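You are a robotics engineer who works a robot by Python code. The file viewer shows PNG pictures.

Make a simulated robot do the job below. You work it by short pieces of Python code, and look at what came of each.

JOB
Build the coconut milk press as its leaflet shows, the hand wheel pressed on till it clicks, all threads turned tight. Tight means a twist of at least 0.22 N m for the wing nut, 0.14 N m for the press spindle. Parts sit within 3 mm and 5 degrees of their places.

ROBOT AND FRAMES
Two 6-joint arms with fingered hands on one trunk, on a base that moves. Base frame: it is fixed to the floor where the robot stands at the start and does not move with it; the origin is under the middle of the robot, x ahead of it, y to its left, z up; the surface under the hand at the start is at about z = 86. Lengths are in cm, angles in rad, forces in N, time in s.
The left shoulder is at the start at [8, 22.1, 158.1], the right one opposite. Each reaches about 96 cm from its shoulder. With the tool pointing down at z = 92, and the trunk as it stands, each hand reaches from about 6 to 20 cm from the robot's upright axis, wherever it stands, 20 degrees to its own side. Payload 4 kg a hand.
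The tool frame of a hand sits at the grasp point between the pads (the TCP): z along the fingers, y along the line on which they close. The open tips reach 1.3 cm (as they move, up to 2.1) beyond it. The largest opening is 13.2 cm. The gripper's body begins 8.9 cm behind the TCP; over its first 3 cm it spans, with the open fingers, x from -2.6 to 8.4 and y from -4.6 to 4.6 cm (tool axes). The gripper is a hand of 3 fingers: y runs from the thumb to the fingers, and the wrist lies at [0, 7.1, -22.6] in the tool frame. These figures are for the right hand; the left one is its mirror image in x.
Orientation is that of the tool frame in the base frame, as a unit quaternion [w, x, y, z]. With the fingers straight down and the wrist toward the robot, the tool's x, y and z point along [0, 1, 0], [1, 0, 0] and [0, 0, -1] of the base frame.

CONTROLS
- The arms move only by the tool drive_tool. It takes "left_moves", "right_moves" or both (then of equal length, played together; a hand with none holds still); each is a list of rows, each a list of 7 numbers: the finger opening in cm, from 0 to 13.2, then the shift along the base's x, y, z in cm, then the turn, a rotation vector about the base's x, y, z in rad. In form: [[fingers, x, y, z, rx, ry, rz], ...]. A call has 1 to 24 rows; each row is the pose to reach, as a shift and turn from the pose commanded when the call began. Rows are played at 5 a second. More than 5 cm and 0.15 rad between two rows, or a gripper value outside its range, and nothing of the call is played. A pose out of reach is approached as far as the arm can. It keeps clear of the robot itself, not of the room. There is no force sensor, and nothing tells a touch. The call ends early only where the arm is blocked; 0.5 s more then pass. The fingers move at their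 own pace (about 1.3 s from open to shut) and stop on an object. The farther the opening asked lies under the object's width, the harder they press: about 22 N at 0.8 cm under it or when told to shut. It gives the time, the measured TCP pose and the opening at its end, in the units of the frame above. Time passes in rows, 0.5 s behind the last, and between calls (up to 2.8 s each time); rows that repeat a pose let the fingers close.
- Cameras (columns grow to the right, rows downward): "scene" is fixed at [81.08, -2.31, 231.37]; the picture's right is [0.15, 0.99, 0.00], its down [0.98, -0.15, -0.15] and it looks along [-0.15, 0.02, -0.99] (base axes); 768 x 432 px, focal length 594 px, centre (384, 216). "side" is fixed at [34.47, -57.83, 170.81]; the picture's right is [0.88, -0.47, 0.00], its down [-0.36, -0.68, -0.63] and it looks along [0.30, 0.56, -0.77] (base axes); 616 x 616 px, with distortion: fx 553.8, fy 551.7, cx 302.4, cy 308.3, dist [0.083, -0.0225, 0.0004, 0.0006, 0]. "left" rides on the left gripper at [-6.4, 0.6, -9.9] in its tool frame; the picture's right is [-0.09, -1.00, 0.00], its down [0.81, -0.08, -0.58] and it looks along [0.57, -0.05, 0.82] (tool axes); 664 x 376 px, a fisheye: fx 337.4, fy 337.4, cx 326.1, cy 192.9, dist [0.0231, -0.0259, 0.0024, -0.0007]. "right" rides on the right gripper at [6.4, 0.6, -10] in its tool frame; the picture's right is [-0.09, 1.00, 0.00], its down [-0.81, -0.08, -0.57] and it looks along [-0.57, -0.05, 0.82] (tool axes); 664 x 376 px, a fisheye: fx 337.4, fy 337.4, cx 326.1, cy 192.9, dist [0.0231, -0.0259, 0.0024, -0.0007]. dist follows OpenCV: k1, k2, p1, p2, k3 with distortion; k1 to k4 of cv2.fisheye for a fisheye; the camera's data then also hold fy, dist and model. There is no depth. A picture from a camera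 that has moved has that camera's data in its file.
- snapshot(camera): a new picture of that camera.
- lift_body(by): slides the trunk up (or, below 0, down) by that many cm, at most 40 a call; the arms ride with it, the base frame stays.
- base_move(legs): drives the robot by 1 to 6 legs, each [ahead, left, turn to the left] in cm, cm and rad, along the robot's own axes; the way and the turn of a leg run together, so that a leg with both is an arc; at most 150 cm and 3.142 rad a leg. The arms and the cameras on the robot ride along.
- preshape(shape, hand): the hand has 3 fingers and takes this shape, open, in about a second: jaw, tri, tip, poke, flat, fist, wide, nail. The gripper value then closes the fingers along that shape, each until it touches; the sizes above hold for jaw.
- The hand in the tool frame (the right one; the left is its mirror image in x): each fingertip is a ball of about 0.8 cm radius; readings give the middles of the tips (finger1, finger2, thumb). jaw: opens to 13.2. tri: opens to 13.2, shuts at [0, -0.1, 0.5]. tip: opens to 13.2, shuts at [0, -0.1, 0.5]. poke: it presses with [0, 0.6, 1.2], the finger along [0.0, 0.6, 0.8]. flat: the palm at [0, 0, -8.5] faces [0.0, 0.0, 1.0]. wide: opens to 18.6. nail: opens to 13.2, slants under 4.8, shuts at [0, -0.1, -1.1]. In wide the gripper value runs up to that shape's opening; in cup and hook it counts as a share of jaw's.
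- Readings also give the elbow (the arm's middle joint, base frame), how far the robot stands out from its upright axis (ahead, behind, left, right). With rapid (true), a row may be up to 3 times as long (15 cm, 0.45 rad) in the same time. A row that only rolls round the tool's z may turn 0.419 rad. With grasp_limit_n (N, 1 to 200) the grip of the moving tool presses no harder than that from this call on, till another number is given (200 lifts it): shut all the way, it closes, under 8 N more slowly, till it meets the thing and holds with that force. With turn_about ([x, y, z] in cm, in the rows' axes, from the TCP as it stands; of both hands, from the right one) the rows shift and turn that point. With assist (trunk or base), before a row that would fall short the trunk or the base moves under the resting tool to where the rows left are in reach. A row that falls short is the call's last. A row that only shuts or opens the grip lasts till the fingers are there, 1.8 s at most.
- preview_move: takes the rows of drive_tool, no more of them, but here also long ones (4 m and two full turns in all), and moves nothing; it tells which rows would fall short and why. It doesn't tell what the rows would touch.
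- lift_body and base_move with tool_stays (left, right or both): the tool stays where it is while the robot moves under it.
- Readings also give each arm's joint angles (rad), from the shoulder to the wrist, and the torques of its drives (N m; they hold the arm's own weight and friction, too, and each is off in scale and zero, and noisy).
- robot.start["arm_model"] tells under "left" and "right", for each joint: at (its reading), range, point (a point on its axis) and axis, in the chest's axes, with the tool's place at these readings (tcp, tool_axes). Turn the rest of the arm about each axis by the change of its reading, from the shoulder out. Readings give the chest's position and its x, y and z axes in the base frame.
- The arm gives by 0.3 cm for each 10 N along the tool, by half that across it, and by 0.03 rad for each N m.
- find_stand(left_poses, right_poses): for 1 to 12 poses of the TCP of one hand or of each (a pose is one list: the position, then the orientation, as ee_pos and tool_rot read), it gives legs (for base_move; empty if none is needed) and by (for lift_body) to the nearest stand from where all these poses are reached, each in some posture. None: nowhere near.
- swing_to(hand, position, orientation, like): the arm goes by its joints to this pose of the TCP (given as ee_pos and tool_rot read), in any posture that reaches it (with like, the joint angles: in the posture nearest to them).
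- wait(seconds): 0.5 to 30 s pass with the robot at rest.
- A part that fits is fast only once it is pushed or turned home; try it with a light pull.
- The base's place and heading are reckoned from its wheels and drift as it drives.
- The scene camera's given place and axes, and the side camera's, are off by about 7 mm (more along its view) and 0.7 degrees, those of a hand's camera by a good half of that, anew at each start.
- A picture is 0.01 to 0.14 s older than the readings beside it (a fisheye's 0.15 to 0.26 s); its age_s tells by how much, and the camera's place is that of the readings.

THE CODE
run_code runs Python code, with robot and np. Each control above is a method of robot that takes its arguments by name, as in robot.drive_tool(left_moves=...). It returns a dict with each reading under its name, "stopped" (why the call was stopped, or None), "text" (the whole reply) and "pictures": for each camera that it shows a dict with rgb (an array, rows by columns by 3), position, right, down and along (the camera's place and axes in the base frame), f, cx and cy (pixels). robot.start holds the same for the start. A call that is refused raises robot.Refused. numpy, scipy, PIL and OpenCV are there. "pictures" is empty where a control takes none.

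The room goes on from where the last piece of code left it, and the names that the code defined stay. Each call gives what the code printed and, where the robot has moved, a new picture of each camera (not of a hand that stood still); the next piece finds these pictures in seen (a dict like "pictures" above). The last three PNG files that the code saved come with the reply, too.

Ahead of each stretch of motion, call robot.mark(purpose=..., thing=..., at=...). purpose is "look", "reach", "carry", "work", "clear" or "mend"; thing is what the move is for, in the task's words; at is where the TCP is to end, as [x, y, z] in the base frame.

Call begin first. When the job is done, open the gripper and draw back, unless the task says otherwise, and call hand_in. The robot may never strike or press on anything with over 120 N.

Request:
begin()

```text
The code runs in /workdir/runs/start0.
t: 0.0
left_ee_pos: [72.7, 21.98, 104.97]
left_tool_rot: [0.175, 0.685, 0.685, 0.175]
left_opening: 13.18
left_shape: jaw
left_fingertips: [[-1.21, 7.43, 0.54], [1.25, 7.4, 0.48], [-0.05, -7.47, 0.42]]
left_joint angles: [0.0, 0.639, 0.0, 0.99, 0.0, -1.824, 0.0]
left_joint torques: [-0.5, 19.99, -0.9, 6.48, -0.04, 0.0, 0.04]
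left_elbow: [33.24, 22.08, 130.13]
right_ee_pos: [61.5, -29.21, 98.58]
right_tool_rot: [-0.001, 0.707, 0.707, -0.001]
right_opening: 13.18
right_shape: jaw
right_fingertips: [[1.16, 7.46, 0.55], [-1.23, 7.43, 0.54], [-0.04, -7.55, 0.39]]
right_joint angles: [0.117, 0.747, 0.0, 0.588, -0.084, -2.025, -0.127]
right_joint torques: [-1.14, 21.74, 0.29, 7.1, -0.09, -0.65, -0.06]
right_elbow: [35.84, -25.65, 133.03]
trunk travel left (down, up): [-83.3, 0.7]
robot x, y, heading: [0.07, -0.09, 0.002]
stands out: [80.7, 29.0, 29.2, 33.6]
chest position: [0.6, 0.01, 158.04]
chest axes: [[1.0, 0.0, -0.0037], [0.0, 1.0, 0.0002], [0.0037, -0.0002, 1.0]]
at 0 s; pictures: scene, right, left, side
```

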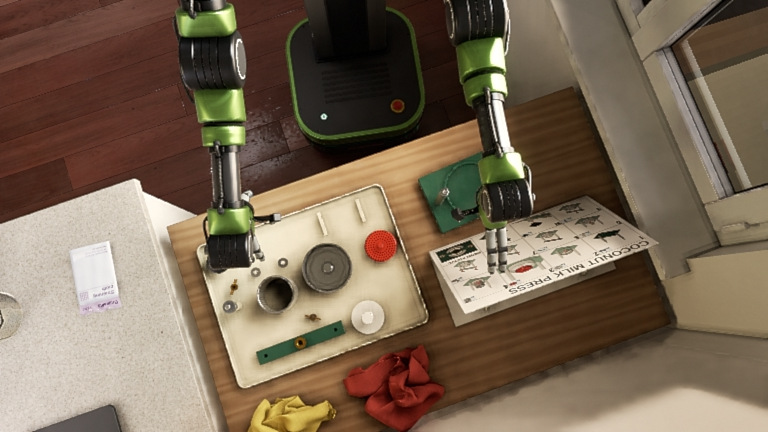

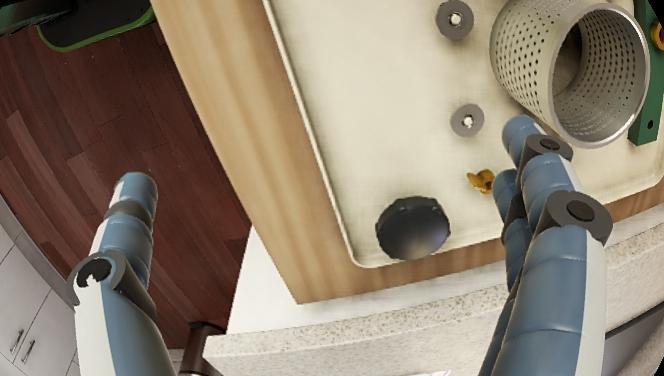

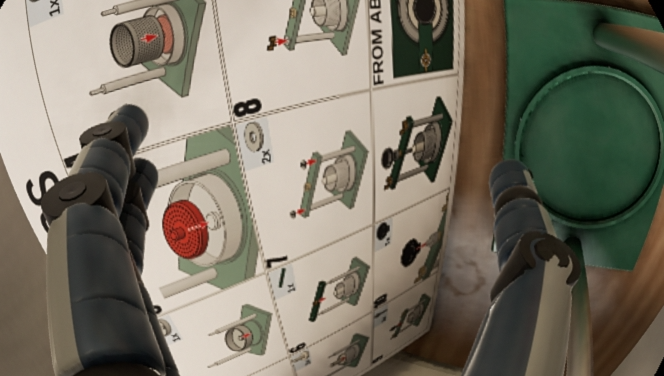

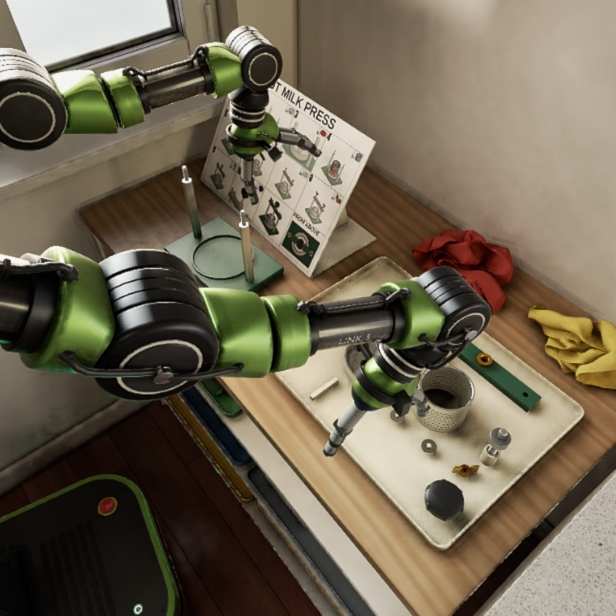

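```python
import numpy as np, cv2
from PIL import Image
print(robot.start.keys())
for k,v in robot.start['pictures'].items():
    print(k, {a:(b if a!='rgb' else b.shape) for a,b in v.items()})
print(robot.start['arm_model'])
def save(img,name,crop=None,s=1,rot=0):
    im=Image.fromarray(np.asarray(img).astype(np.uint8))
    if crop: im=im.crop(crop)
    if s!=1: im=im.resize((int(im.width*s),int(im.height*s)),Image.LANCZOS)
    if rot: im=im.rotate(rot,expand=True)
    im.save(name)
P=robot.start['pictures']
save(P['scene']['rgb'],'a.png',(180,160,450,400),4)
save(P['scene']['rgb'],'b.png',(410,140,670,340),5,180)
save(P['left']['rgb'],'c.png',None,2.5,-90)
```

```text
dict_keys(['stopped', 'text', 't', 'left_ee_pos', 'left_tool_rot', 'left_opening', 'left_shape', 'left_fingertips', 'left_joint angles', 'left_joint torques', 'left_elbow', 'right_ee_pos', 'right_tool_rot', 'right_opening', 'right_shape', 'right_fingertips', 'right_joint angles', 'right_joint torques', 'right_elbow', 'trunk travel left (down, up)', 'robot x, y, heading', 'stands out', 'chest position', 'chest axes', 'pictures', 'arm_model'])
scene {'position': array([ 81.08,  -2.31, 231.37]), 'right': array([0.1475, 0.9891, 0.    ]), 'down': array([ 0.9783, -0.1459, -0.1471]), 'along': array([-0.1455,  0.0217, -0.9891]), 'f': 593.5, 'cx': 384.0, 'cy': 216.0, 'age_s': 0.127, 'rgb': (432, 768, 3)}
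right {'position': array([ 62.19, -22.83, 108.44]), 'right': array([ 0.9957, -0.0926, -0.0013]), 'down': array([-0.0751, -0.8151,  0.5744]), 'along': array([-0.0543, -0.5718, -0.8186]), 'f': 337.4, 'cx': 326.1, 'cy': 192.9, 'fy': 337.4, 'dist': array([ 0.0231, -0.0259,  0.0024, -0.0007]), 'model': 'fisheye', 'age_s': 0.209, 'rgb': (376, 664, 3)}
left {'position': array([ 68.7 ,  15.66, 113.94]), 'right': array([-0.8745, -0.0923, -0.4763]), 'down': array([-0.3414,  0.8147,  0.4688]), 'along': array([ 0.3448,  0.5725, -0.7439]), 'f': 337.4, 'cx': 326.1, 'cy': 192.9, 'fy': 337.4, 'dist': array([ 0.0231, -0.0259,  0.0024, -0.0007]), 'model': 'fisheye', 'age_s': 0.23, 'rgb': (376, 664, 3)}
side {'position': array([ 34.47, -57.83, 170.81]), 'right': array([ 0.8833, -0.4688,  0.    ]), 'down': array([-0.363 , -0.6838, -0.6329]), 'along': array([ 0.2967,  0.5591, -0.7742]), 'f': 553.8, 'cx': 302.4, 'cy': 308.3, 'fy': 551.7, 'dist': array([ 0.083 , -0.0225,  0.0004,  0.0006,  0.    ]), 'model': 'radial', 'age_s': 0.128, 'rgb': (616, 616, 3)}
{'left': {'at': [0.0, 0.63949, 0.0, 0.98943, 0.0, -1.82457, 0.00017], 'range': [[-1.8675, 1.8675], [-1.15192, 2.16421], [0.0, 0.0], [0.03491, 2.56563], [-2.86234, 2.86234], [-2.00713, 2.00713], [-3.00197, 3.00197]], 'point': [[7.38, 22.12, 10.4], [7.42, 22.11, 0.04], [14.16, 22.11, -8.96], [32.94, 22.11, -27.69], [44.1, 22.11, -30.81], [67.31, 22.11, -29.37], [65.98, 22.1, -36.24]], 'axis': [[-0.0037, 0.0002, 1.0], [-0.0001, -1.0, 0.0002], [0.0, 0.0, 0.0], [-0.0001, -1.0, 0.0002], [-0.9981, 0.0, -0.0617], [0.0, -1.0, 0.0001], [0.1907, 0.0001, 0.9816]], 'slides': [False, False, False, False, False, False, False], 'tcp': [72.07, 22.1, -52.53], 'tool_axes': [[-0.0001, 1.0, -0.0001], [0.8746, 0.0001, 0.4849], [0.4849, 0.0, -0.8746]]}, 'right': {'at':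 [0.11746, 0.74613, 0.0, 0.588, -0.0836, -2.02528, -0.12723], 'range': [[-1.8675, 1.8675], [-1.15192, 2.16421], [0.0, 0.0], [0.03491, 2.56563], [-2.86234, 2.86234], [-2.00713, 2.00713], [-3.00197, 3.00197]], 'point': [[7.38, -22.05, 10.41], [7.42, -22.05, 0.05], [15.03, -22.95, -8.19], [35.56, -25.37, -24.81], [45.26, -26.51, -31.03], [67.74, -29.16, -36.39], [63.27, -29.16, -41.78]], 'axis': [[0.0037, -0.0002, -1.0], [-0.1172, -0.9931, -0.0002], [0.0, 0.0, 0.0], [-0.1172, -0.9931, -0.0002], [0.9663, -0.114, -0.2308], [-0.0977, -0.9919, 0.0811], [-0.6381, -0.0001, -0.77]], 'slides': [False, False, False, False, False, False, False], 'tcp': [60.8, -29.17, -59.0], 'tool_axes': [[0.0, 1.0, -0.0001], [1.0, 0.0, 0.0061], [0.0061, -0.0001, -1.0]]}}
at 0 s; pictures: a.png, b.png, c.png
```

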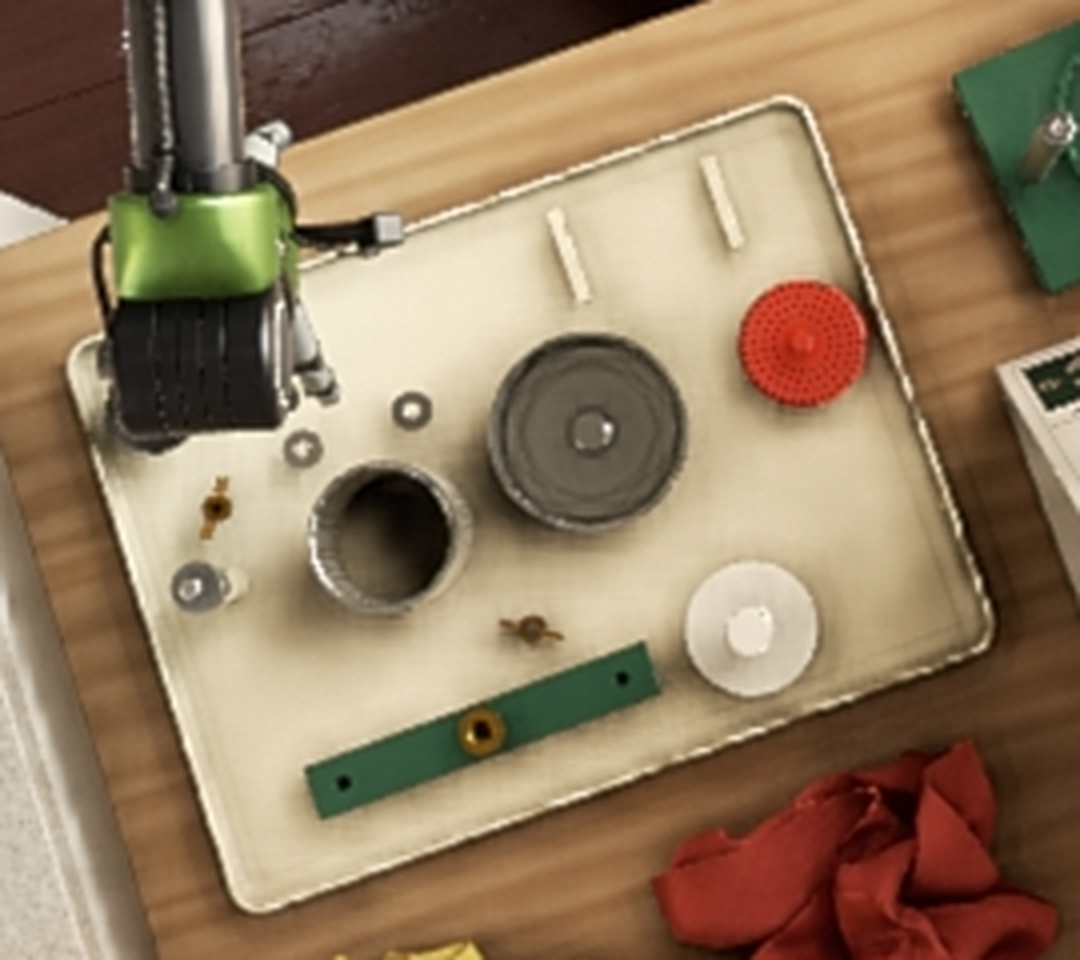

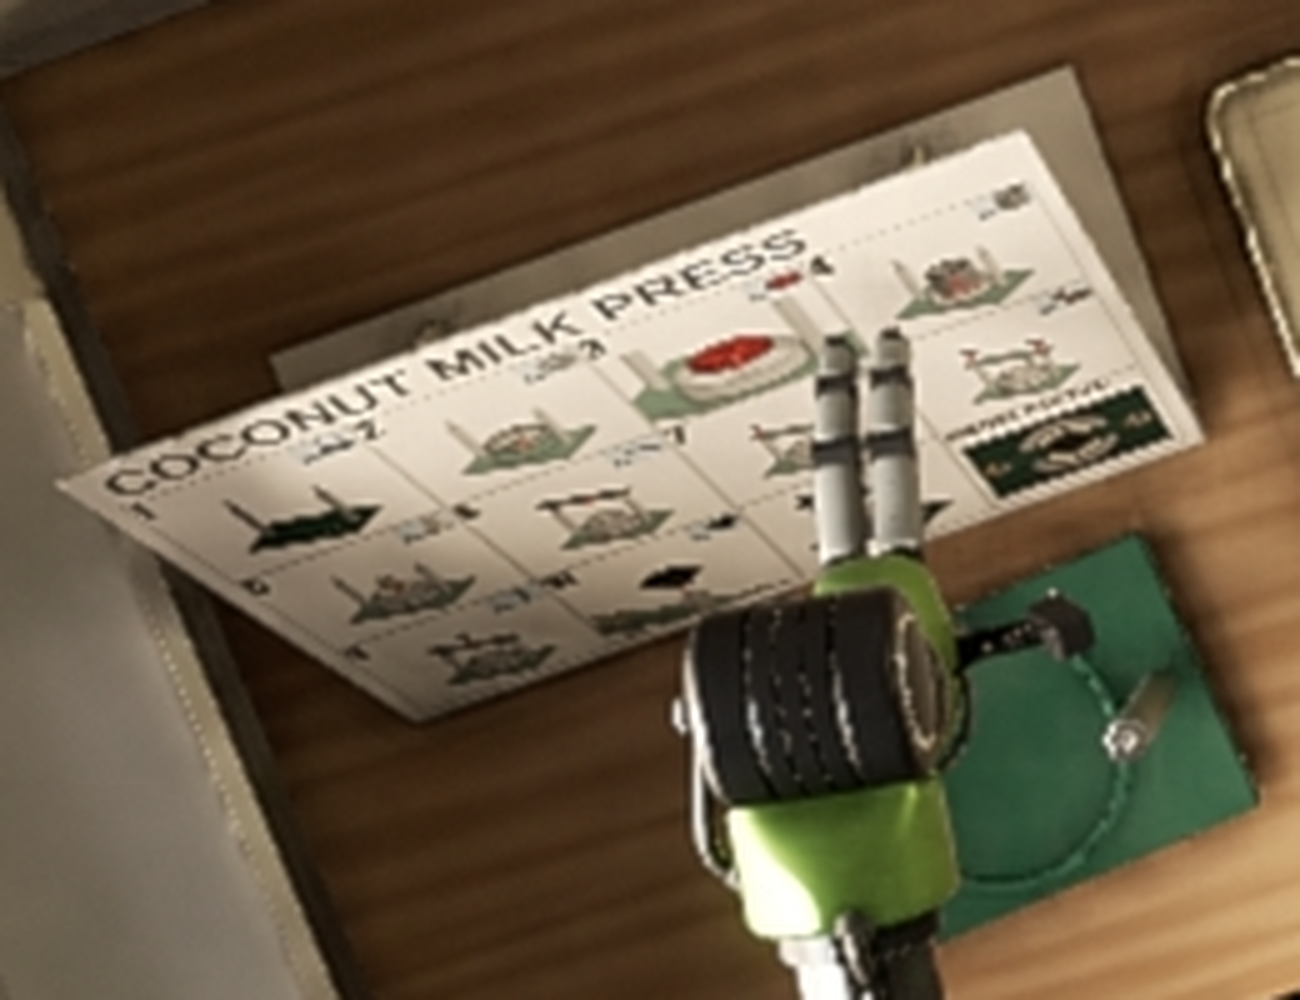

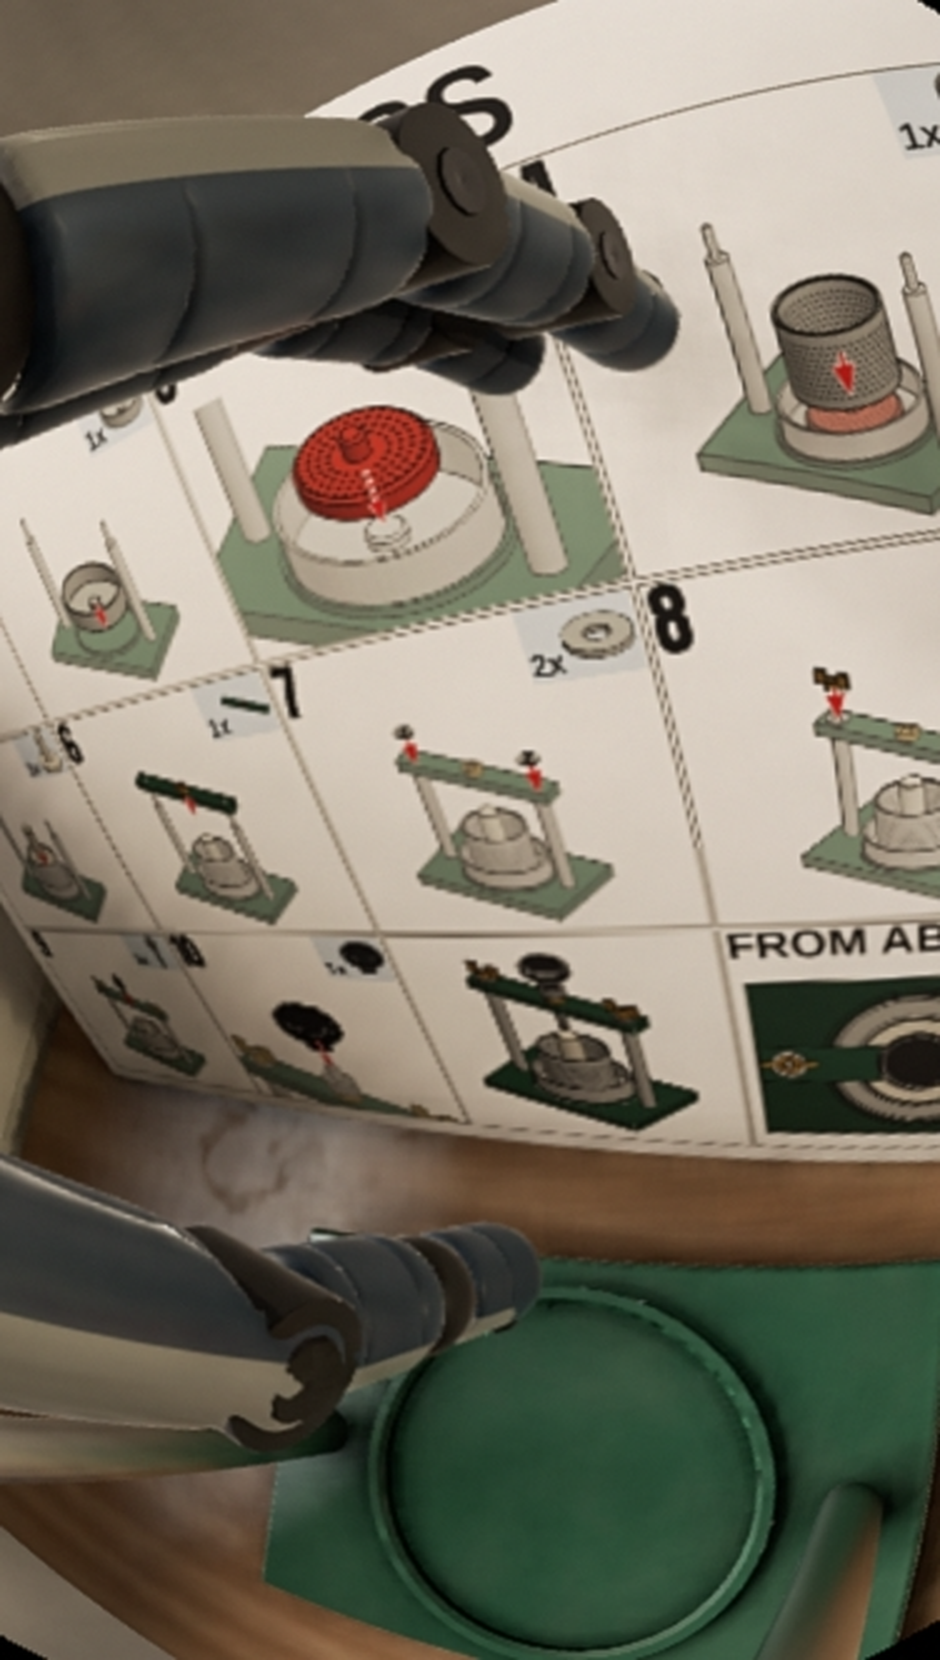

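```python
save(P['side']['rgb'],'a.png',(150,60,400,310),5)
save(P['side']['rgb'],'b.png',(280,280,600,560),4)
save(P['right']['rgb'],'c.png',(330,0,664,300),4)
```

```text
at 0 s; pictures: a.png, b.png, c.png
```

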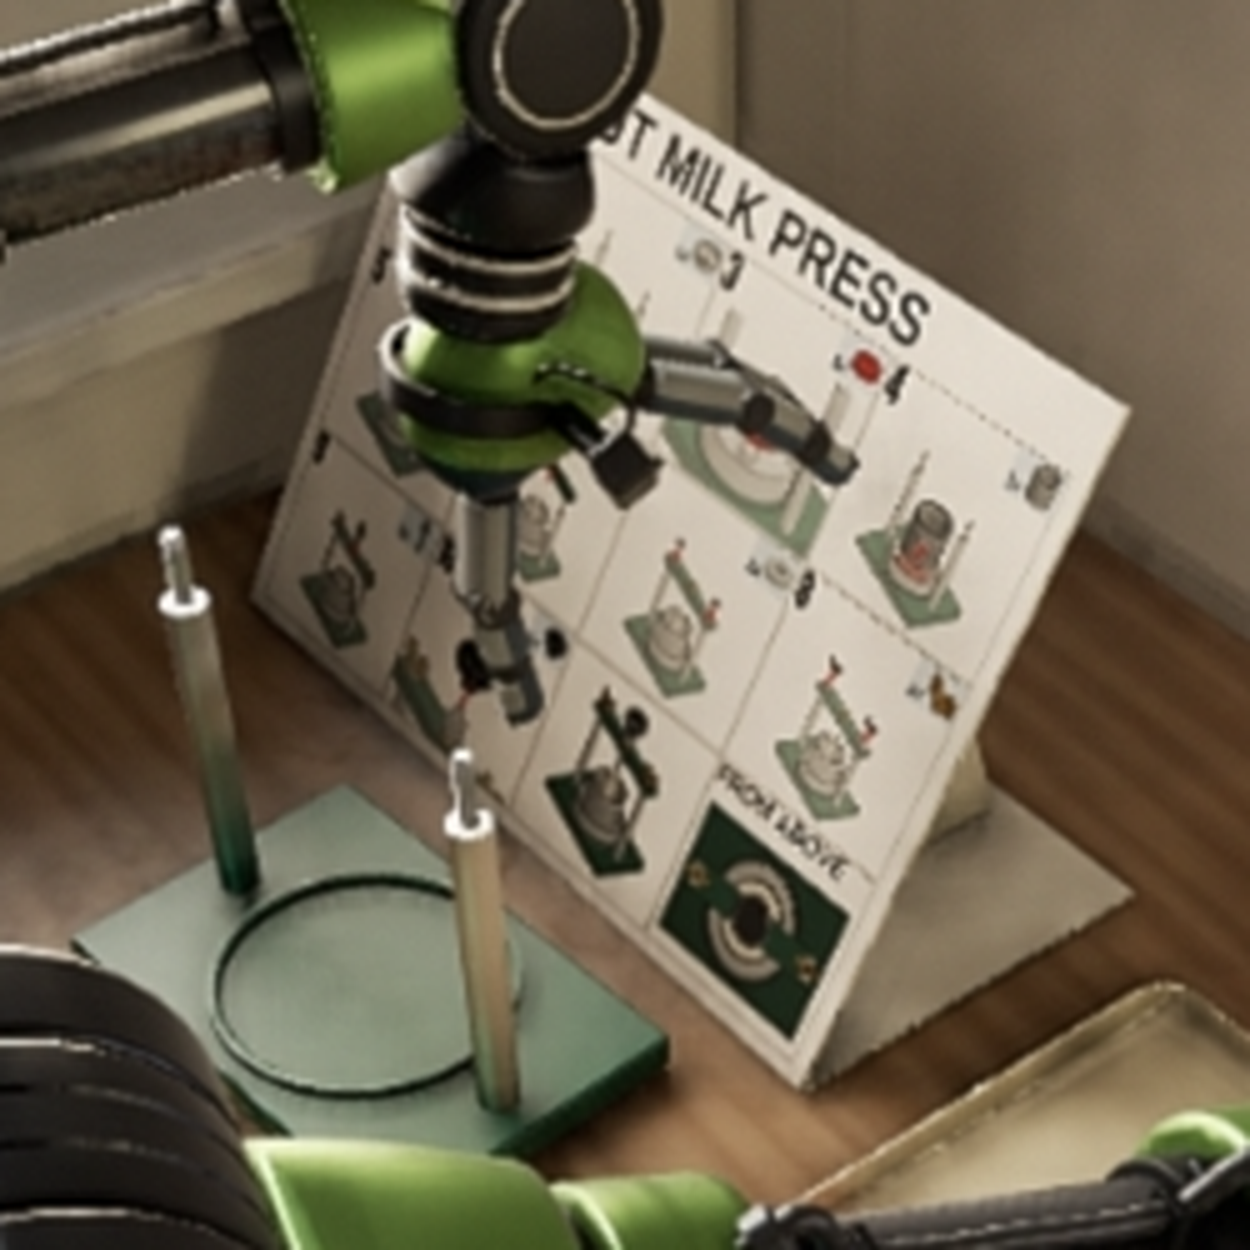

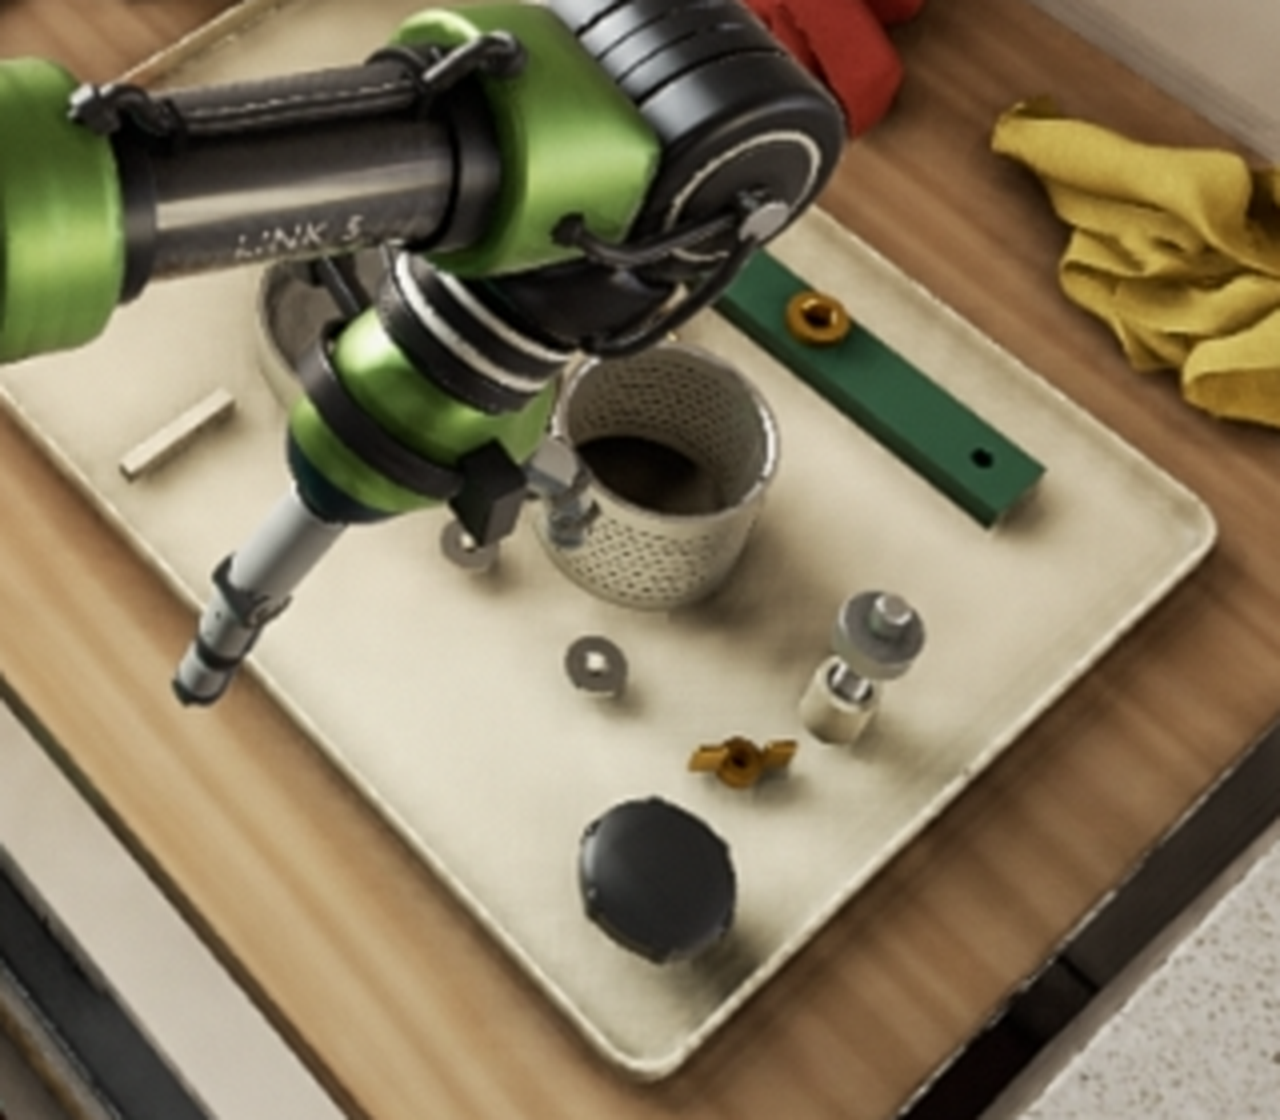

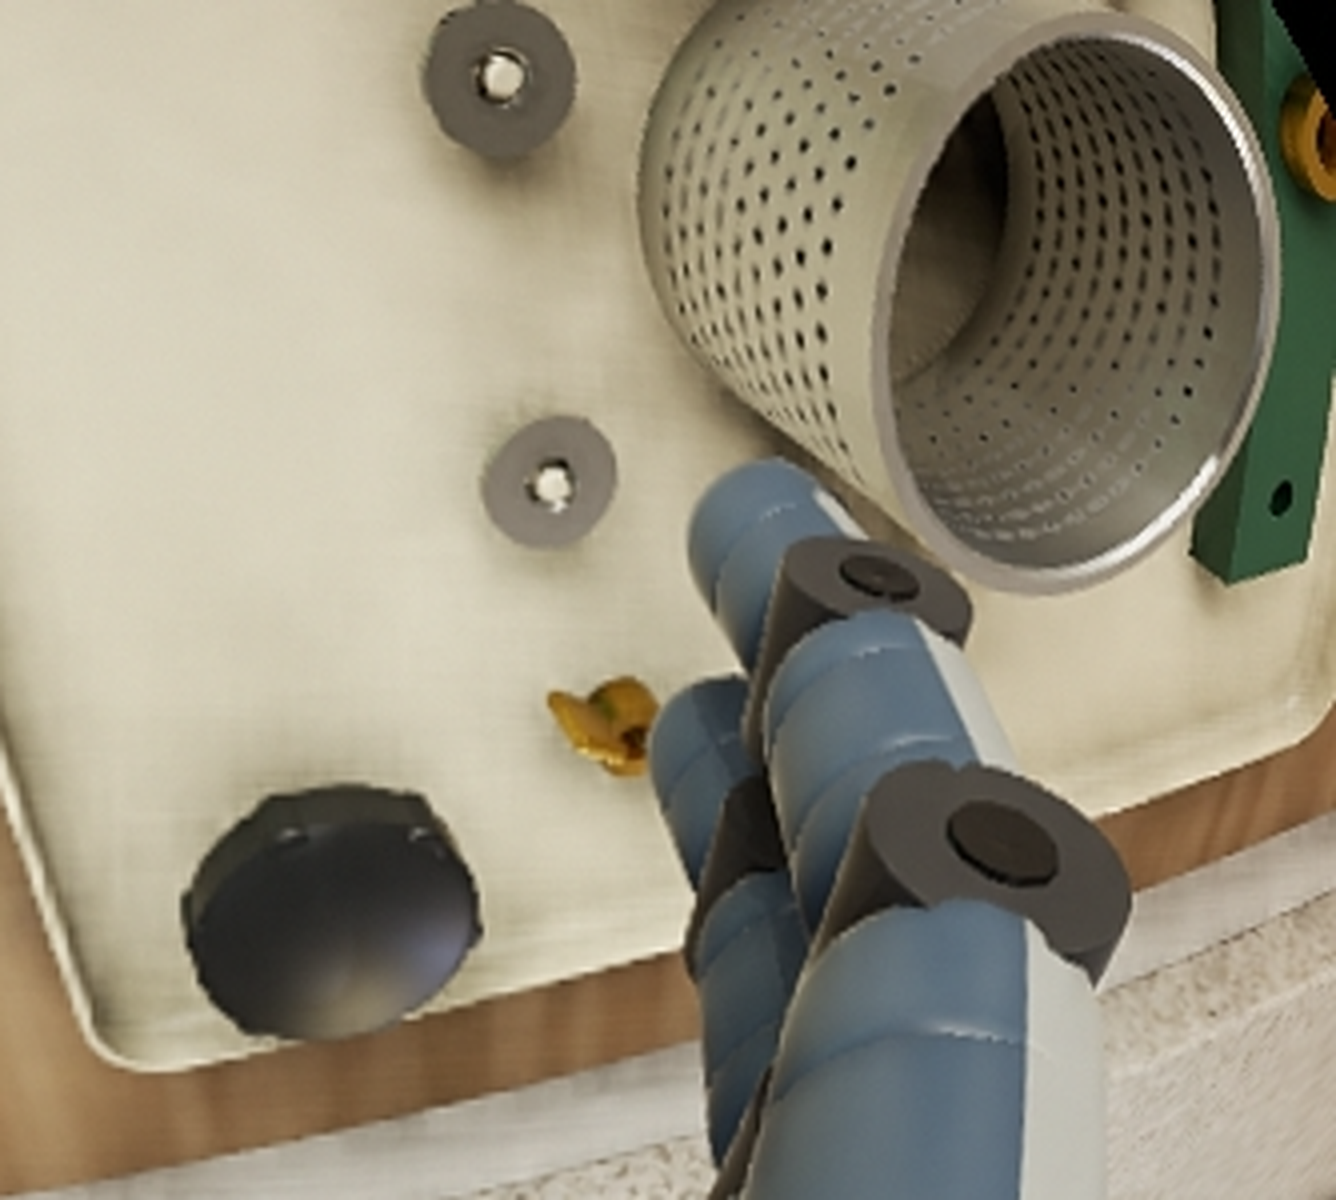

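```python
from scipy.spatial.transform import Rotation as Rot
from scipy.optimize import least_squares
np.set_printoptions(precision=3,suppress=True,linewidth=160)
def camR(c):
    R=np.array([c['right'],c['down'],c['along']]).T
    u,s,vt=np.linalg.svd(R); return u@vt
def proj(c,Pw):
    Pw=np.atleast_2d(np.array(Pw,float)); X=(Pw-c['position'])@camR(c)
    m=c.get('model'); fx=c['f']; fy=c.get('fy',fx)
    if m=='fisheye':
        r=np.hypot(X[:,0],X[:,1]); th=np.arctan2(r,X[:,2]); k=c['dist']
        td=th*(1+k[0]*th**2+k[1]*th**4+k[2]*th**6+k[3]*th**8)
        x=X[:,0]/np.maximum(r,1e-9)*td; y=X[:,1]/np.maximum(r,1e-9)*td
    else:
        x=X[:,0]/X[:,2]; y=X[:,1]/X[:,2]
        if m=='radial':
            k1,k2,p1,p2,k3=c['dist']; r2=x*x+y*y; g=1+k1*r2+k2*r2**2+k3*r2**3
            x,y=x*g+2*p1*x*y+p2*(r2+2*x*x), y*g+p1*(r2+2*y*y)+2*p2*x*y
    return np.stack([c['cx']+fx*x,c['cy']+fy*y],1)
def ray(c,uv):
    uv=np.atleast_2d(np.array(uv,float)); fx=c['f']; fy=c.get('fy',fx); m=c.get('model')
    x=(uv[:,0]-c['cx'])/fx; y=(uv[:,1]-c['cy'])/fy
    if m=='fisheye':
        td=np.hypot(x,y); th=td.copy(); k=c['dist']
        for i in range(20):
            th=td/(1+k[0]*th**2+k[1]*th**4+k[2]*th**6+k[3]*th**8)
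        d=np.stack([x/np.maximum(td,1e-9)*np.sin(th),y/np.maximum(td,1e-9)*np.sin(th),np.cos(th)],1)
    else:
        if m=='radial':
            k1,k2,p1,p2,k3=c['dist']; x0,y0=x.copy(),y.copy()
            for i in range(20):
                r2=x*x+y*y; g=1+k1*r2+k2*r2**2+k3*r2**3
                x,y=(x0-2*p1*x*y-p2*(r2+2*x*x))/g,(y0-p1*(r2+2*y*y)-2*p2*x*y)/g
        d=np.stack([x,y,np.ones_like(x)],1); d/=np.linalg.norm(d,axis=1,keepdims=True)
    return d@camR(c).T
def onz(c,uv,z):
    d=ray(c,uv); t=(z-c['position'][2])/d[:,2]; r=c['position']+d*t[:,None]
    return r[0] if len(r)==1 else r
def tri(obs):
    A=np.zeros((3,3)); b=np.zeros(3)
    for c,uv in obs:
        d=ray(c,uv)[0]; M=np.eye(3)-np.outer(d,d); A+=M; b+=M@c['position']
    X=np.linalg.solve(A,b)
    return X,[np.round(proj(c,X)[0]-uv,1) for c,uv in obs]
sc=lambda x,y:(180+x/4,160+y/4)
sd=lambda x,y:(280+x/4,280+y/4)
sa=lambda x,y:(150+x/5,60+y/5)
rc=lambda x,y:(330+x/4,y/4)
S,D,Rr,L=P['scene'],P['side'],P['right'],P['left']
print('washer1',tri([(S,sc(303,449)),(D,sd(596,662)),(Rr,rc(551,484))]))
print('washer2',tri([(S,sc(412,410)),(Rr,rc(501,77))]))
print('barhole',tri([(S,sc(343,783)),(D,sd(982,458)),(Rr,rc(1281,498))]))
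print('barnut',tri([(S,sc(481,731)),(D,sd(818,314))]))
print('spindle top',tri([(S,sc(190,588)),(D,sd(893,608))]))
print('wing1',tri([(S,sc(216,508)),(D,sd(740,762))]))
print('basket top',tri([(S,sc(385,542)),(D,sd(667,432)),(Rr,rc(1075,303))]))
print('wheel',tri([(D,sd(658,876)),(Rr,rc(335,930))]))
print('post R top',tri([(S,sc(1060,128)),(D,sa(462,753))]))
print('base corner',tri([(S,sc(1050,290)),(D,sa(668,1040))]))
for n,p in dict(bowl=(588,430),red=(802,343),piston=(750,630),wing2=(532,629)).items(): print(n,onz(S,sc(*p),88))
```

```text
washer1 (array([ 70.022, -31.952,  88.899]), [array([-1.2,  4.3]), array([-4.8, -3.5]), array([-9.6,  5.2])])
washer2 (array([ 68.062, -24.408,  92.554]), [array([-0.7,  0.2]), array([-0.5, -3.5])])
barhole (array([ 89.398, -31.93 ,  89.198]), [array([-1.8,  3. ]), array([-5.6, -2.8]), array([-2.8,  3.1])])
barnut (array([ 87.572, -23.637,  89.808]), [array([-2.5,  2.9]), array([-5.2, -1. ])])
spindle top (array([ 77.015, -37.762,  96.708]), [array([-2.6,  2.7]), array([-6. , -1.5])])
wing1 (array([ 72.308, -37.861,  88.434]), [array([-2.5,  2.8]), array([-5.8, -1.6])])
basket top (array([ 76.084, -26.9  ,  94.059]), [array([-1.6,  3. ]), array([-4.9, -2.8]), array([-4.8,  4.5])])
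wheel (array([ 67.294, -40.69 ,  89.117]), [array([ 0.6, -0.3]), array([-1.3, -0.3])])
post R top (array([ 59.938,  13.855, 106.169]), [array([-1. ,  2.4]), array([-3.2, -0.6])])
base corner (array([66.961, 13.704, 88.276]), [array([-1.8,  3.7]), array([-4.8, -0.9])])
bowl [ 70.38 -14.61  88.  ]
red [67.077 -1.08  88.   ]
piston [83.583 -6.656 88.   ]
wing2 [ 81.611 -19.487  88.   ]
at 0 s; pictures: none, as the robot has not moved
```

```python
AM=robot.start['arm_model']
def q2R(q): return Rot.from_quat([q[1],q[2],q[3],q[0]]).as_matrix()
def R2q(R):
    q=Rot.from_matrix(R).as_quat(); return [q[3],q[0],q[1],q[2]]
CH0=np.array(robot.start['chest position']); CA0=np.array(robot.start['chest axes']).T
IDX=[0,1,3,4,5,6]
def rodr(a,t):
    K=np.array([[0,-a[2],a[1]],[a[2],0,-a[0]],[-a[1],a[0],0]]); return np.eye(3)+np.sin(t)*K+(1-np.cos(t))*K@K
_M={}
for h in ('left','right'):
    m=AM[h]; ax=np.array(m['axis'],float)
    for i in IDX: ax[i]/=np.linalg.norm(ax[i])
    T=np.array(m['tool_axes']).T; u,s,vt=np.linalg.svd(T)
    _M[h]=dict(at=np.array(m['at']),ax=ax,pt=np.array(m['point'],float),tcp=np.array(m['tcp'],float),T=u@vt,rng=np.array(m['range']))
def fk(h,q,dz=0,full=False):
    m=_M[h]; R=np.eye(3); t=np.zeros(3); pts=[]; axs=[]
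    for i in IDX:
        pts.append(R@m['pt'][i]+t); axs.append(R@m['ax'][i])
        Ri=rodr(m['ax'][i],q[i]-m['at'][i]); ti=m['pt'][i]-Ri@m['pt'][i]
        t=R@ti+t; R=R@Ri
    ch=CH0+[0,0,dz]
    p=CA0@(R@m['tcp']+t)+ch; Rt=CA0@R@m['T']
    if full: return p,Rt,[CA0@x+ch for x in pts],[CA0@a for a in axs]
    return p,Rt
def ik(h,p,R,q0,dz=0,it=60,clip=True):
    q=np.array(q0,float); rng=_M[h]['rng']
    for k in range(it):
        pp,RR,pts,axs=fk(h,q,dz,True)
        e=np.r_[(p-pp),30*Rot.from_matrix(R@RR.T).as_rotvec()]
        if np.linalg.norm(e)<0.01: break
        J=np.array([np.r_[np.cross(a,pp-x),30*a] for x,a in zip(pts,axs)]).T
        dq=np.linalg.solve(J.T@J+1.0*np.eye(6),J.T@e); n=np.abs(dq).max()
        if n>0.4: dq*=0.4/n
        q[IDX]+=dq
        if clip: q=np.clip(q,rng[:,0],rng[:,1])
    return q,np.linalg.norm(e)
def Rdown(yaw,tx=0,ty=0):
    # yaw: heading of the tool's y (deg); tx, ty: lean about the tool's own x, y (deg)
    R0=np.array([[0,1,0],[1,0,0],[0,0,-1]],float).T
    return Rot.from_euler('z',yaw,degrees=True).as_matrix()@R0@Rot.from_euler('XY',[tx,ty],degrees=True).as_matrix()
for h in ('left','right'):
    print(fk(h,robot.start[h+'_joint angles'])[0],robot.start[h+'_ee_pos'])
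def allik(h,p,R,dz):
    out=[]
    for j5 in (-2,-0.8,0.8,2):
        for j6 in (-1.2,1.2):
            for j7 in (-2,0,2):
                q,e=ik(h,np.array(p,float),R,[0,0.6,0,1.0,j5,j6,j7],dz,40)
                if e<0.05 and not any(np.abs(q-o).max()<0.05 for o in out): out.append(q)
    return out
for dz in (0,-12,-25):
  for p in ([58,22,108],[72,-30,88]):
    print('dz',dz,p)
    for yaw in range(-180,180,30):
        print('  ',yaw,[np.round(q[IDX],2).tolist() for q in allik('right',p,Rdown(yaw),dz)])
```

```text
[ 72.477  22.119 105.241] [72.7, 21.98, 104.97]
[ 61.241 -29.142  98.854] [61.5, -29.21, 98.58]
dz 0 [58, 22, 108]
   -180 [[-0.8, 0.7, 0.94, -0.52, -1.17, -2.25], [-0.8, 0.7, 0.94, 2.62, 1.17, 0.89]]
   -150 [[-0.75, 0.63, 1.06, -0.17, -1.02, -2.88]]
   -120 [[-0.68, 0.64, 1.04, 0.27, -1.04, 2.72]]
   -90 [[-0.64, 0.73, 0.89, 0.58, -1.22, 2.12], [-0.64, 0.73, 0.89, -2.56, 1.22, -1.02]]
   -60 [[-0.62, 0.92, 0.54, 0.7, -1.42, 1.57], [-0.62, 0.91, 0.54, -2.44, 1.43, -1.57]]
   -30 []
   0 []
   30 []
   60 []
   90 []
   120 []
   150 [[-0.83, 0.85, 0.66, -0.69, -1.39, -1.71], [-0.83, 0.85, 0.66, 2.45, 1.39, 1.44]]
dz 0 [72, -30, 88]
   -180 []
   -150 []
   -120 []
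   -90 []
   -60 []
   -30 []
   0 []
   30 []
   60 []
   90 []
   120 []
   150 []
dz -12 [58, 22, 108]
   -180 [[-0.8, 0.75, 1.21, -0.48, -1.44, -2.41], [-0.8, 0.75, 1.21, 2.66, 1.44, 0.73]]
   -150 [[-0.75, 0.7, 1.3, -0.15, -1.32, -2.93]]
   -120 [[-0.68, 0.71, 1.29, 0.24, -1.34, 2.8]]
   -90 [[-0.64, 0.77, 1.17, 0.55, -1.49, 2.29], [-0.64, 0.77, 1.17, -2.6, 1.49, -0.85]]
   -60 [[-0.62, 0.89, 0.94, 0.7, -1.71, 1.81], [-0.62, 0.89, 0.94, -2.44, 1.71, -1.33]]
   -30 [[-0.63, 1.08, 0.57, 0.67, -1.9, 1.29], [-0.63, 1.08, 0.58, -2.47, 1.9, -1.85]]
   0 []
   30 []
   60 []
   90 []
   120 [[-0.82, 1.02, 0.69, -0.7, -1.87, -1.43], [-0.82, 1.02, 0.69, 2.44, 1.87, 1.71]]
   150 [[-0.83, 0.86, 1.0, -0.68, -1.66, -1.92], [-0.83, 0.86, 1.0, 2.46, 1.66, 1.22]]
dz -12 [72, -30, 88]
   -180 [[0.14, 0.58, 0.93, 0.12, -0.81, 2.95]]
   -150 [[0.2, 0.64, 0.82, -2.6, 0.97, -0.92], [0.2, 0.64, 0.82, 0.54, -0.97, 2.22]]
   -120 [[0.23, 0.83, 0.47, 0.73, -1.17, 1.62], [0.23, 0.83, 0.47, -2.41, 1.18, -1.53]]
   -90 []
   -60 []
   -30 []
   0 []
   30 []
   60 []
   90 []
   120 [[0.03, 0.71, 0.68, -0.67, -1.09, -1.9], [0.03, 0.71, 0.68, 2.48, 1.09, 1.24]]
   150 [[0.08, 0.6, 0.89, -0.37, -0.87, -2.55], [0.08, 0.6, 0.89, 2.77, 0.87, 0.6]]
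dz -25 [58, 22, 108]
   -180 [[-0.8, 0.91, 1.31, -0.48, -1.67, -2.53], [-0.8, 0.91, 1.31, 2.66, 1.68, 0.61]]
   -150 [[-0.75, 0.86, 1.4, -0.14, -1.58, -2.97]]
   -120 [[-0.68, 0.87, 1.39, 0.23, -1.59, 2.86]]
   -90 [[-0.64, 0.93, 1.27, 0.55, -1.71, 2.42], [-0.64, 0.93, 1.27, -2.59, 1.71, -0.72]]
   -60 [[-0.62, 1.03, 1.07, 0.74, -1.91, 1.99], [-0.62, 1.03, 1.07, -2.4, 1.91, -1.15]]
   -30 []
   0 []
   30 []
   60 []
   90 []
   120 []
   150 [[-0.83, 1.0, 1.12, -0.71, -1.86, -2.09], [-0.83, 1.0, 1.12, 2.43, 1.86, 1.05]]
dz -25 [72, -30, 88]
   -180 [[0.14, 0.58, 1.3, 0.1, -1.19, 3.0]]
   -150 [[0.2, 0.63, 1.22, -2.69, 1.31, -0.72], [0.2, 0.63, 1.22, 0.45, -1.31, 2.43]]
   -120 [[0.23, 0.73, 1.04, -2.48, 1.54, -1.22], [0.23, 0.73, 1.04, 0.66, -1.54, 1.92]]
   -90 [[0.23, 0.88, 0.75, 0.69, -1.77, 1.43], [0.23, 0.88, 0.76, -2.45, 1.77, -1.71]]
   -60 []
   -30 []
   0 []
   30 []
   60 [[0.03, 1.0, 0.53, -0.63, -1.85, -1.15], [0.03, 0.99, 0.53, 2.51, 1.85, 1.99]]
   90 [[0.01, 0.8, 0.91, -0.7, -1.67, -1.67], [0.01, 0.8, 0.91, 2.44, 1.67, 1.47]]
   120 [[0.03, 0.67, 1.14, -0.59, -1.42, -2.15], [0.03, 0.67, 1.14, 2.56, 1.42, 0.99]]
   150 [[0.08, 0.6, 1.27, -0.3, -1.24, -2.69], [0.08, 0.6, 1.27, 2.84, 1.24, 0.45]]
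at 0 s; pictures: none, as the robot has not moved
```

```python
for n,p in dict(tFR=(168,227),tFL=(572,88),tBL=(672,325),tBR=(228,431),trayFR=(197,247),trayFL=(379,184),trayBL=(429,321),trayBR=(243,388)).items(): print(n,onz(S,p,85.5))
for n,p in dict(bNR=(418.5,179.5),bFR=(442.5,232.5)).items(): print(n,onz(S,p,88))
print('robot base front',onz(S,(310,140),30),onz(S,(410,130),30),onz(S,(360,144),30))
sb=lambda x,y:(670-x/5,340-y/5)
print('leaf TR',tri([(S,sb(1022,130)),(D,sa(1130,410))]))
print('leaf BR',tri([(S,sb(1205,440)),(D,sa(805,1088))]))
print('leaf BL',tri([(S,sb(420,720)),(D,sa(250,597))]))
print('leaf TL',onz(S,sb(55,485),112))
print('postL top',onz(D,sa(172,532),106.2),'postR top',onz(D,sa(462,753),106.2))
print('base corners',[onz(D,sa(*p),88.2) for p in [(668,1040),(345,785),(72,942)]])
print('counter',onz(S,(137,179),92),onz(S,(220,431),92))
print('sill',onz(S,(575,20),100),onz(S,(668,275),100))
save(S['rgb'],'a.png',None,2)
```

```text
tFR [ 54.454 -52.456  85.5  ]
tFL [33.884 53.525 85.5  ]
tBL [96.261 65.857 85.5  ]
tBR [104.887 -43.049  85.5  ]
trayFR [ 60.465 -45.854  85.5  ]
trayFL [51.423  0.847 85.5  ]
trayBL [86.65   7.875 85.5  ]
trayBR [ 95.639 -38.441  85.5  ]
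bNR [52.249 10.587 88.   ]
bFR [66.102 14.309 88.   ]
robot base front [ 21.068 -19.523  30.   ] [22.655 15.619 30.   ] [25.072 -2.434 30.   ]
leaf TR (array([ 85.985,  12.86 , 112.353]), [array([-2.1,  3.6]), array([-4.6, -0.7])])
leaf BR (array([71.118,  9.741, 87.076]), [array([-2.1,  4. ]), array([-5.2, -1. ])])
leaf BL (array([63.055, 50.536, 86.83 ]), [array([-1.3,  3.5]), array([-3.8, -0.9])])
leaf TL [ 77.167  54.431 112.   ]
postL top [ 55.834  29.968 106.2  ] postR top [ 60.352  13.41  106.2  ]
base corners [array([67.746, 13.085, 88.2  ]), array([62.097, 33.704, 88.2  ]), array([48.162, 29.848, 88.2  ])]
counter [ 42.983 -56.472  92.   ] [103.561 -43.016  92.   ]
sill [ 22.262  51.909 100.   ] [ 84.003  60.575 100.   ]
at 0 s; pictures: a.png
```

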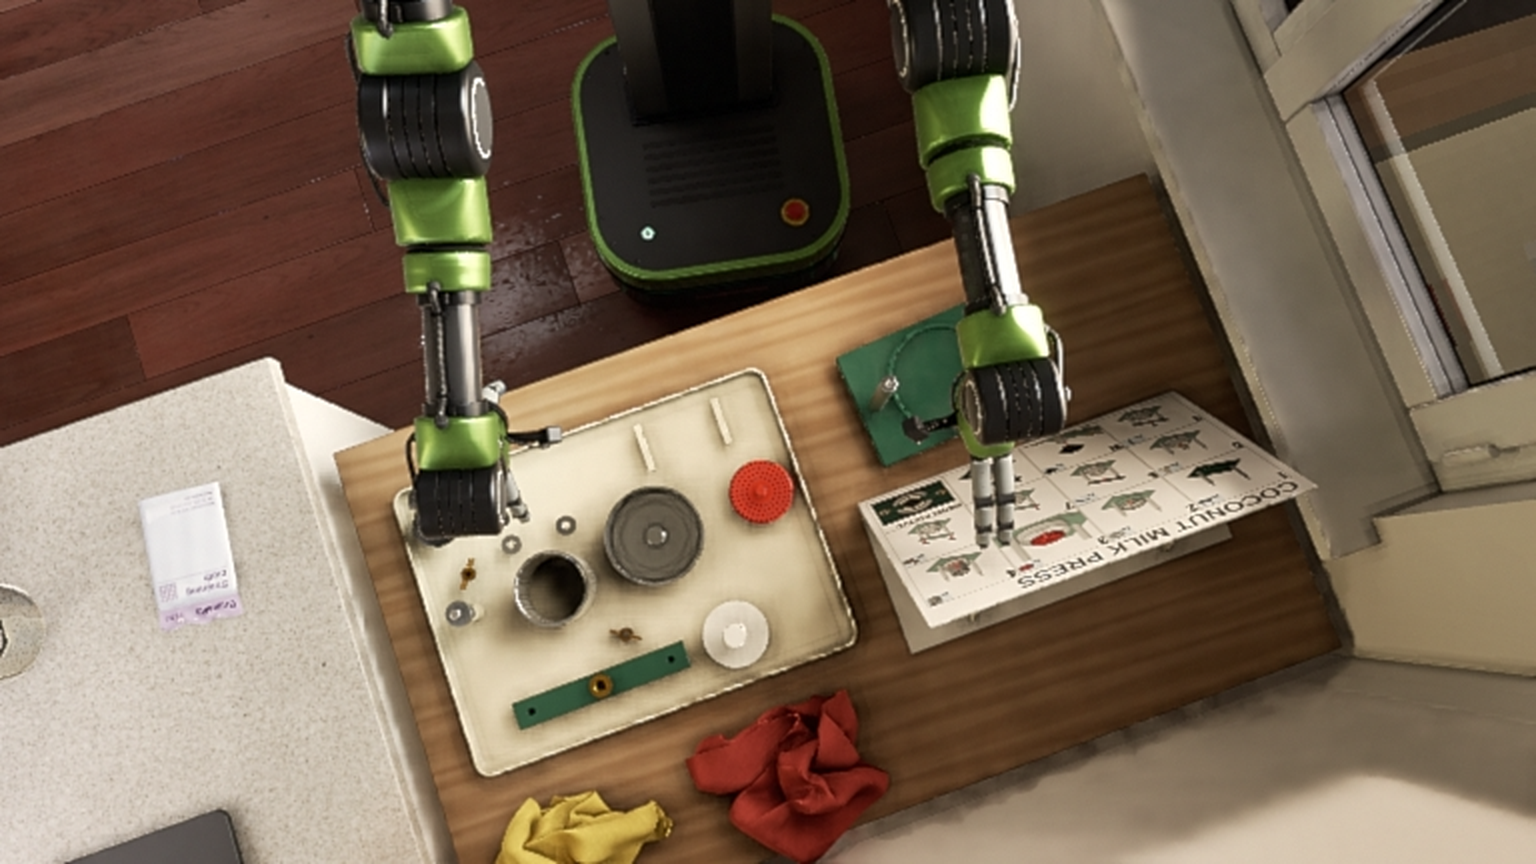

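```python
CH_start=CH0.copy(); CA_start=CA0.copy()
def set_stand(x,y,hd):
    global CH0,CA0
    Rz=Rot.from_euler('z',hd,degrees=True).as_matrix()
    CH0=Rz@CH_start+[x,y,0]; CA0=Rz@CA_start
def yawrange(h,p,dz,tx=0,marg=0.06):
    ok=[]; rng=_M[h]['rng']
    q=np.array([0,0.7,0,1.1,0.3,-1.3,2.6])
    for yaw in range(-200,60,5):
        qq,e=ik(h,np.array(p,float),Rdown(yaw,tx),q,dz,40)
        good=e<0.05 and np.all((qq>rng[:,0]+marg)[IDX]) and np.all((qq<rng[:,1]-marg)[IDX]) and qq[3]>0.45
        if good: ok.append(yaw); q=qq
    return (ok[0],ok[-1],len(ok)) if ok else None
keys=dict(bar=[87.5,-23.6,87.3],piston=[83.6,-6.7,91],wing2=[81.6,-19.5,87],spindle=[77,-38,95],wheel=[67,-41,89],bowl=[70.4,-14.6,89],red=[67,-1,88],ctr90=[57.5,21.7,91],ctr110=[57.5,21.7,110],ctr120=[57.5,21.7,120],pR=[60,13.5,106],pL=[55.6,30,106])
for st in [(6,1,11),(9,0,11),(4,0,20)]:
    set_stand(*st)
    for dz in (-10,-16):
        print(st,dz,{k:yawrange('right',p,dz) for k,p in keys.items()})
set_stand(0,0,0)
```

```text
(6, 1, 11) -10 {'bar': None, 'piston': (-160, -120, 9), 'wing2': (-170, -120, 11), 'spindle': (-185, 55, 21), 'wheel': (-195, 55, 32), 'bowl': (-165, -50, 24), 'red': (-150, -30, 25), 'ctr90': (-125, 10, 28), 'ctr110': (-120, -55, 14), 'ctr120': (-115, -75, 9), 'pR': (-130, -60, 15), 'pL': (-115, -30, 18)}
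(6, 1, 11) -16 {'bar': (-175, -150, 6), 'piston': (-160, -95, 14), 'wing2': (-170, -95, 16), 'spindle': (-185, 55, 25), 'wheel': (-190, 55, 21), 'bowl': (-165, -70, 20), 'red': (-150, -55, 20), 'ctr90': (-120, -25, 20), 'ctr110': (-120, -65, 12), 'ctr120': (-115, -90, 6), 'pR': (-125, -70, 12), 'pL': (-115, -40, 16)}
(9, 0, 11) -10 {'bar': (-175, -155, 5), 'piston': (-160, -95, 14), 'wing2': (-170, -95, 16), 'spindle': (-185, 55, 29), 'wheel': (-195, 55, 28), 'bowl': (-165, -55, 23), 'red': (-145, -35, 23), 'ctr90': (-120, 0, 25), 'ctr110': (-115, -55, 13), 'ctr120': (-115, -75, 9), 'pR': (-125, -60, 14), 'pL': (-110, -30, 17)}
(9, 0, 11) -16 {'bar': (-175, -120, 12), 'piston': (-155, -70, 18), 'wing2': (-170, -65, 22), 'spindle': (-185, -95, 19), 'wheel': (-195, 55, 20), 'bowl': (-160, -75, 18), 'red': (-145, -55, 19), 'ctr90': (-120, -25, 20), 'ctr110': (-115, -65, 11), 'ctr120': (-110, -95, 4), 'pR': (-125, -70, 12), 'pL': (-110, -40, 15)}
(4, 0, 20) -10 {'bar': None, 'piston': (-160, -110, 11), 'wing2': (-170, -115, 12), 'spindle': (-190, 55, 25), 'wheel': (-195, 55, 32), 'bowl': (-165, -55, 23), 'red': (-150, -35, 24), 'ctr90': (-125, -5, 25), 'ctr110': (-120, -55, 14), 'ctr120': (-115, -80, 8), 'pR': (-130, -60, 15), 'pL': (-115, -30, 18)}
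(4, 0, 20) -16 {'bar': (-175, -140, 8), 'piston': (-160, -85, 16), 'wing2': (-170, -85, 18), 'spindle': (-185, -85, 21), 'wheel': (-195, 55, 22), 'bowl': (-165, -75, 19), 'red': (-150, -55, 20), 'ctr90': (-120, -30, 19), 'ctr110': (-115, -70, 10), 'ctr120': (-115, -100, 4), 'pR': (-125, -75, 11), 'pL': (-115, -45, 15)}
at 0 s; pictures: none, as the robot has not moved
```

```python
print(Rdown(0,17)[:,2],Rdown(0,-17)[:,2])
def yawspan(h,p,dz,tx,marg=0.04,minbend=0.40):
    rng=_M[h]['rng']; ok=[]
    for yaw in range(-160,250,10):
        hd=40
        q=np.array([-0.6,0.8,0,0.9,0,-1.5,np.clip(-np.radians(yaw-hd),-2.9,2.9)])
        qq,e=ik(h,np.array(p,float),Rdown(yaw,tx),q,dz,40)
        good=e<0.05 and np.all((qq>rng[:,0]+marg)[IDX]) and np.all((qq<rng[:,1]-marg)[IDX]) and qq[3]>minbend
        ok.append('#' if good else '.')
    return ''.join(ok)
for st in [(9,0,11),(3,0,11)]:
    set_stand(*st)
    for k in ('pR','pL','ctr110'):
        for tx in (0,-10,-15,-20,-25,-30):
            print(st,k,tx,yawspan('right',keys[k],0.5,tx))
set_stand(0,0,0)
```

```text
[-0.292  0.    -0.956] [ 0.292  0.    -0.956]
(9, 0, 11) pR 0 ...##########...............##########...
(9, 0, 11) pR -10 ....##########..............##########...
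(9, 0, 11) pR -15 ....##########.............###########...
(9, 0, 11) pR -20 ....##########.............###########...
(9, 0, 11) pR -25 ....###########...........###########....
(9, 0, 11) pR -30 ....#############........############....
(9, 0, 11) pL 0 .....############..........############..
(9, 0, 11) pL -10 .....##############......##############..
(9, 0, 11) pL -15 .....##############......##############..
(9, 0, 11) pL -20 .....###############....###############..
(9, 0, 11) pL -25 .....##################################..
(9, 0, 11) pL -30 .......##############################....
(9, 0, 11) ctr110 0 ....##########...............#########...
(9, 0, 11) ctr110 -10 ....##########...............#########...
(9, 0, 11) ctr110 -15 ....##########...............#########...
(9, 0, 11) ctr110 -20 ....###########.............##########...
(9, 0, 11) ctr110 -25 .....##########.............##########...
(9, 0, 11) ctr110 -30 .....###########...........###########...
(3, 0, 11) pR 0 ...###########.............##########....
(3, 0, 11) pR -10 ...###########............###########....
(3, 0, 11) pR -15 ...############...........###########....
(3, 0, 11) pR -20 ...############..........############....
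(3, 0, 11) pR -25 ...#############........#############....
(3, 0, 11) pR -30 ...###############....###############....
(3, 0, 11) pL 0 ....#########.................#########..
(3, 0, 11) pL -10 ....###########.............###########..
(3, 0, 11) pL -15 .....##################################..
(3, 0, 11) pL -20 .....##################################..
(3, 0, 11) pL -25 ...........######################........
(3, 0, 11) pL -30 ............####################.........
(3, 0, 11) ctr110 0 ....##########.............###########...
(3, 0, 11) ctr110 -10 ....###########............###########...
(3, 0, 11) ctr110 -15 ....###########............###########...
(3, 0, 11) ctr110 -20 ....###########...........############...
(3, 0, 11) ctr110 -25 ....############..........############...
(3, 0, 11) ctr110 -30 ....#############........#############...
at 0 s; pictures: none, as the robot has not moved
```

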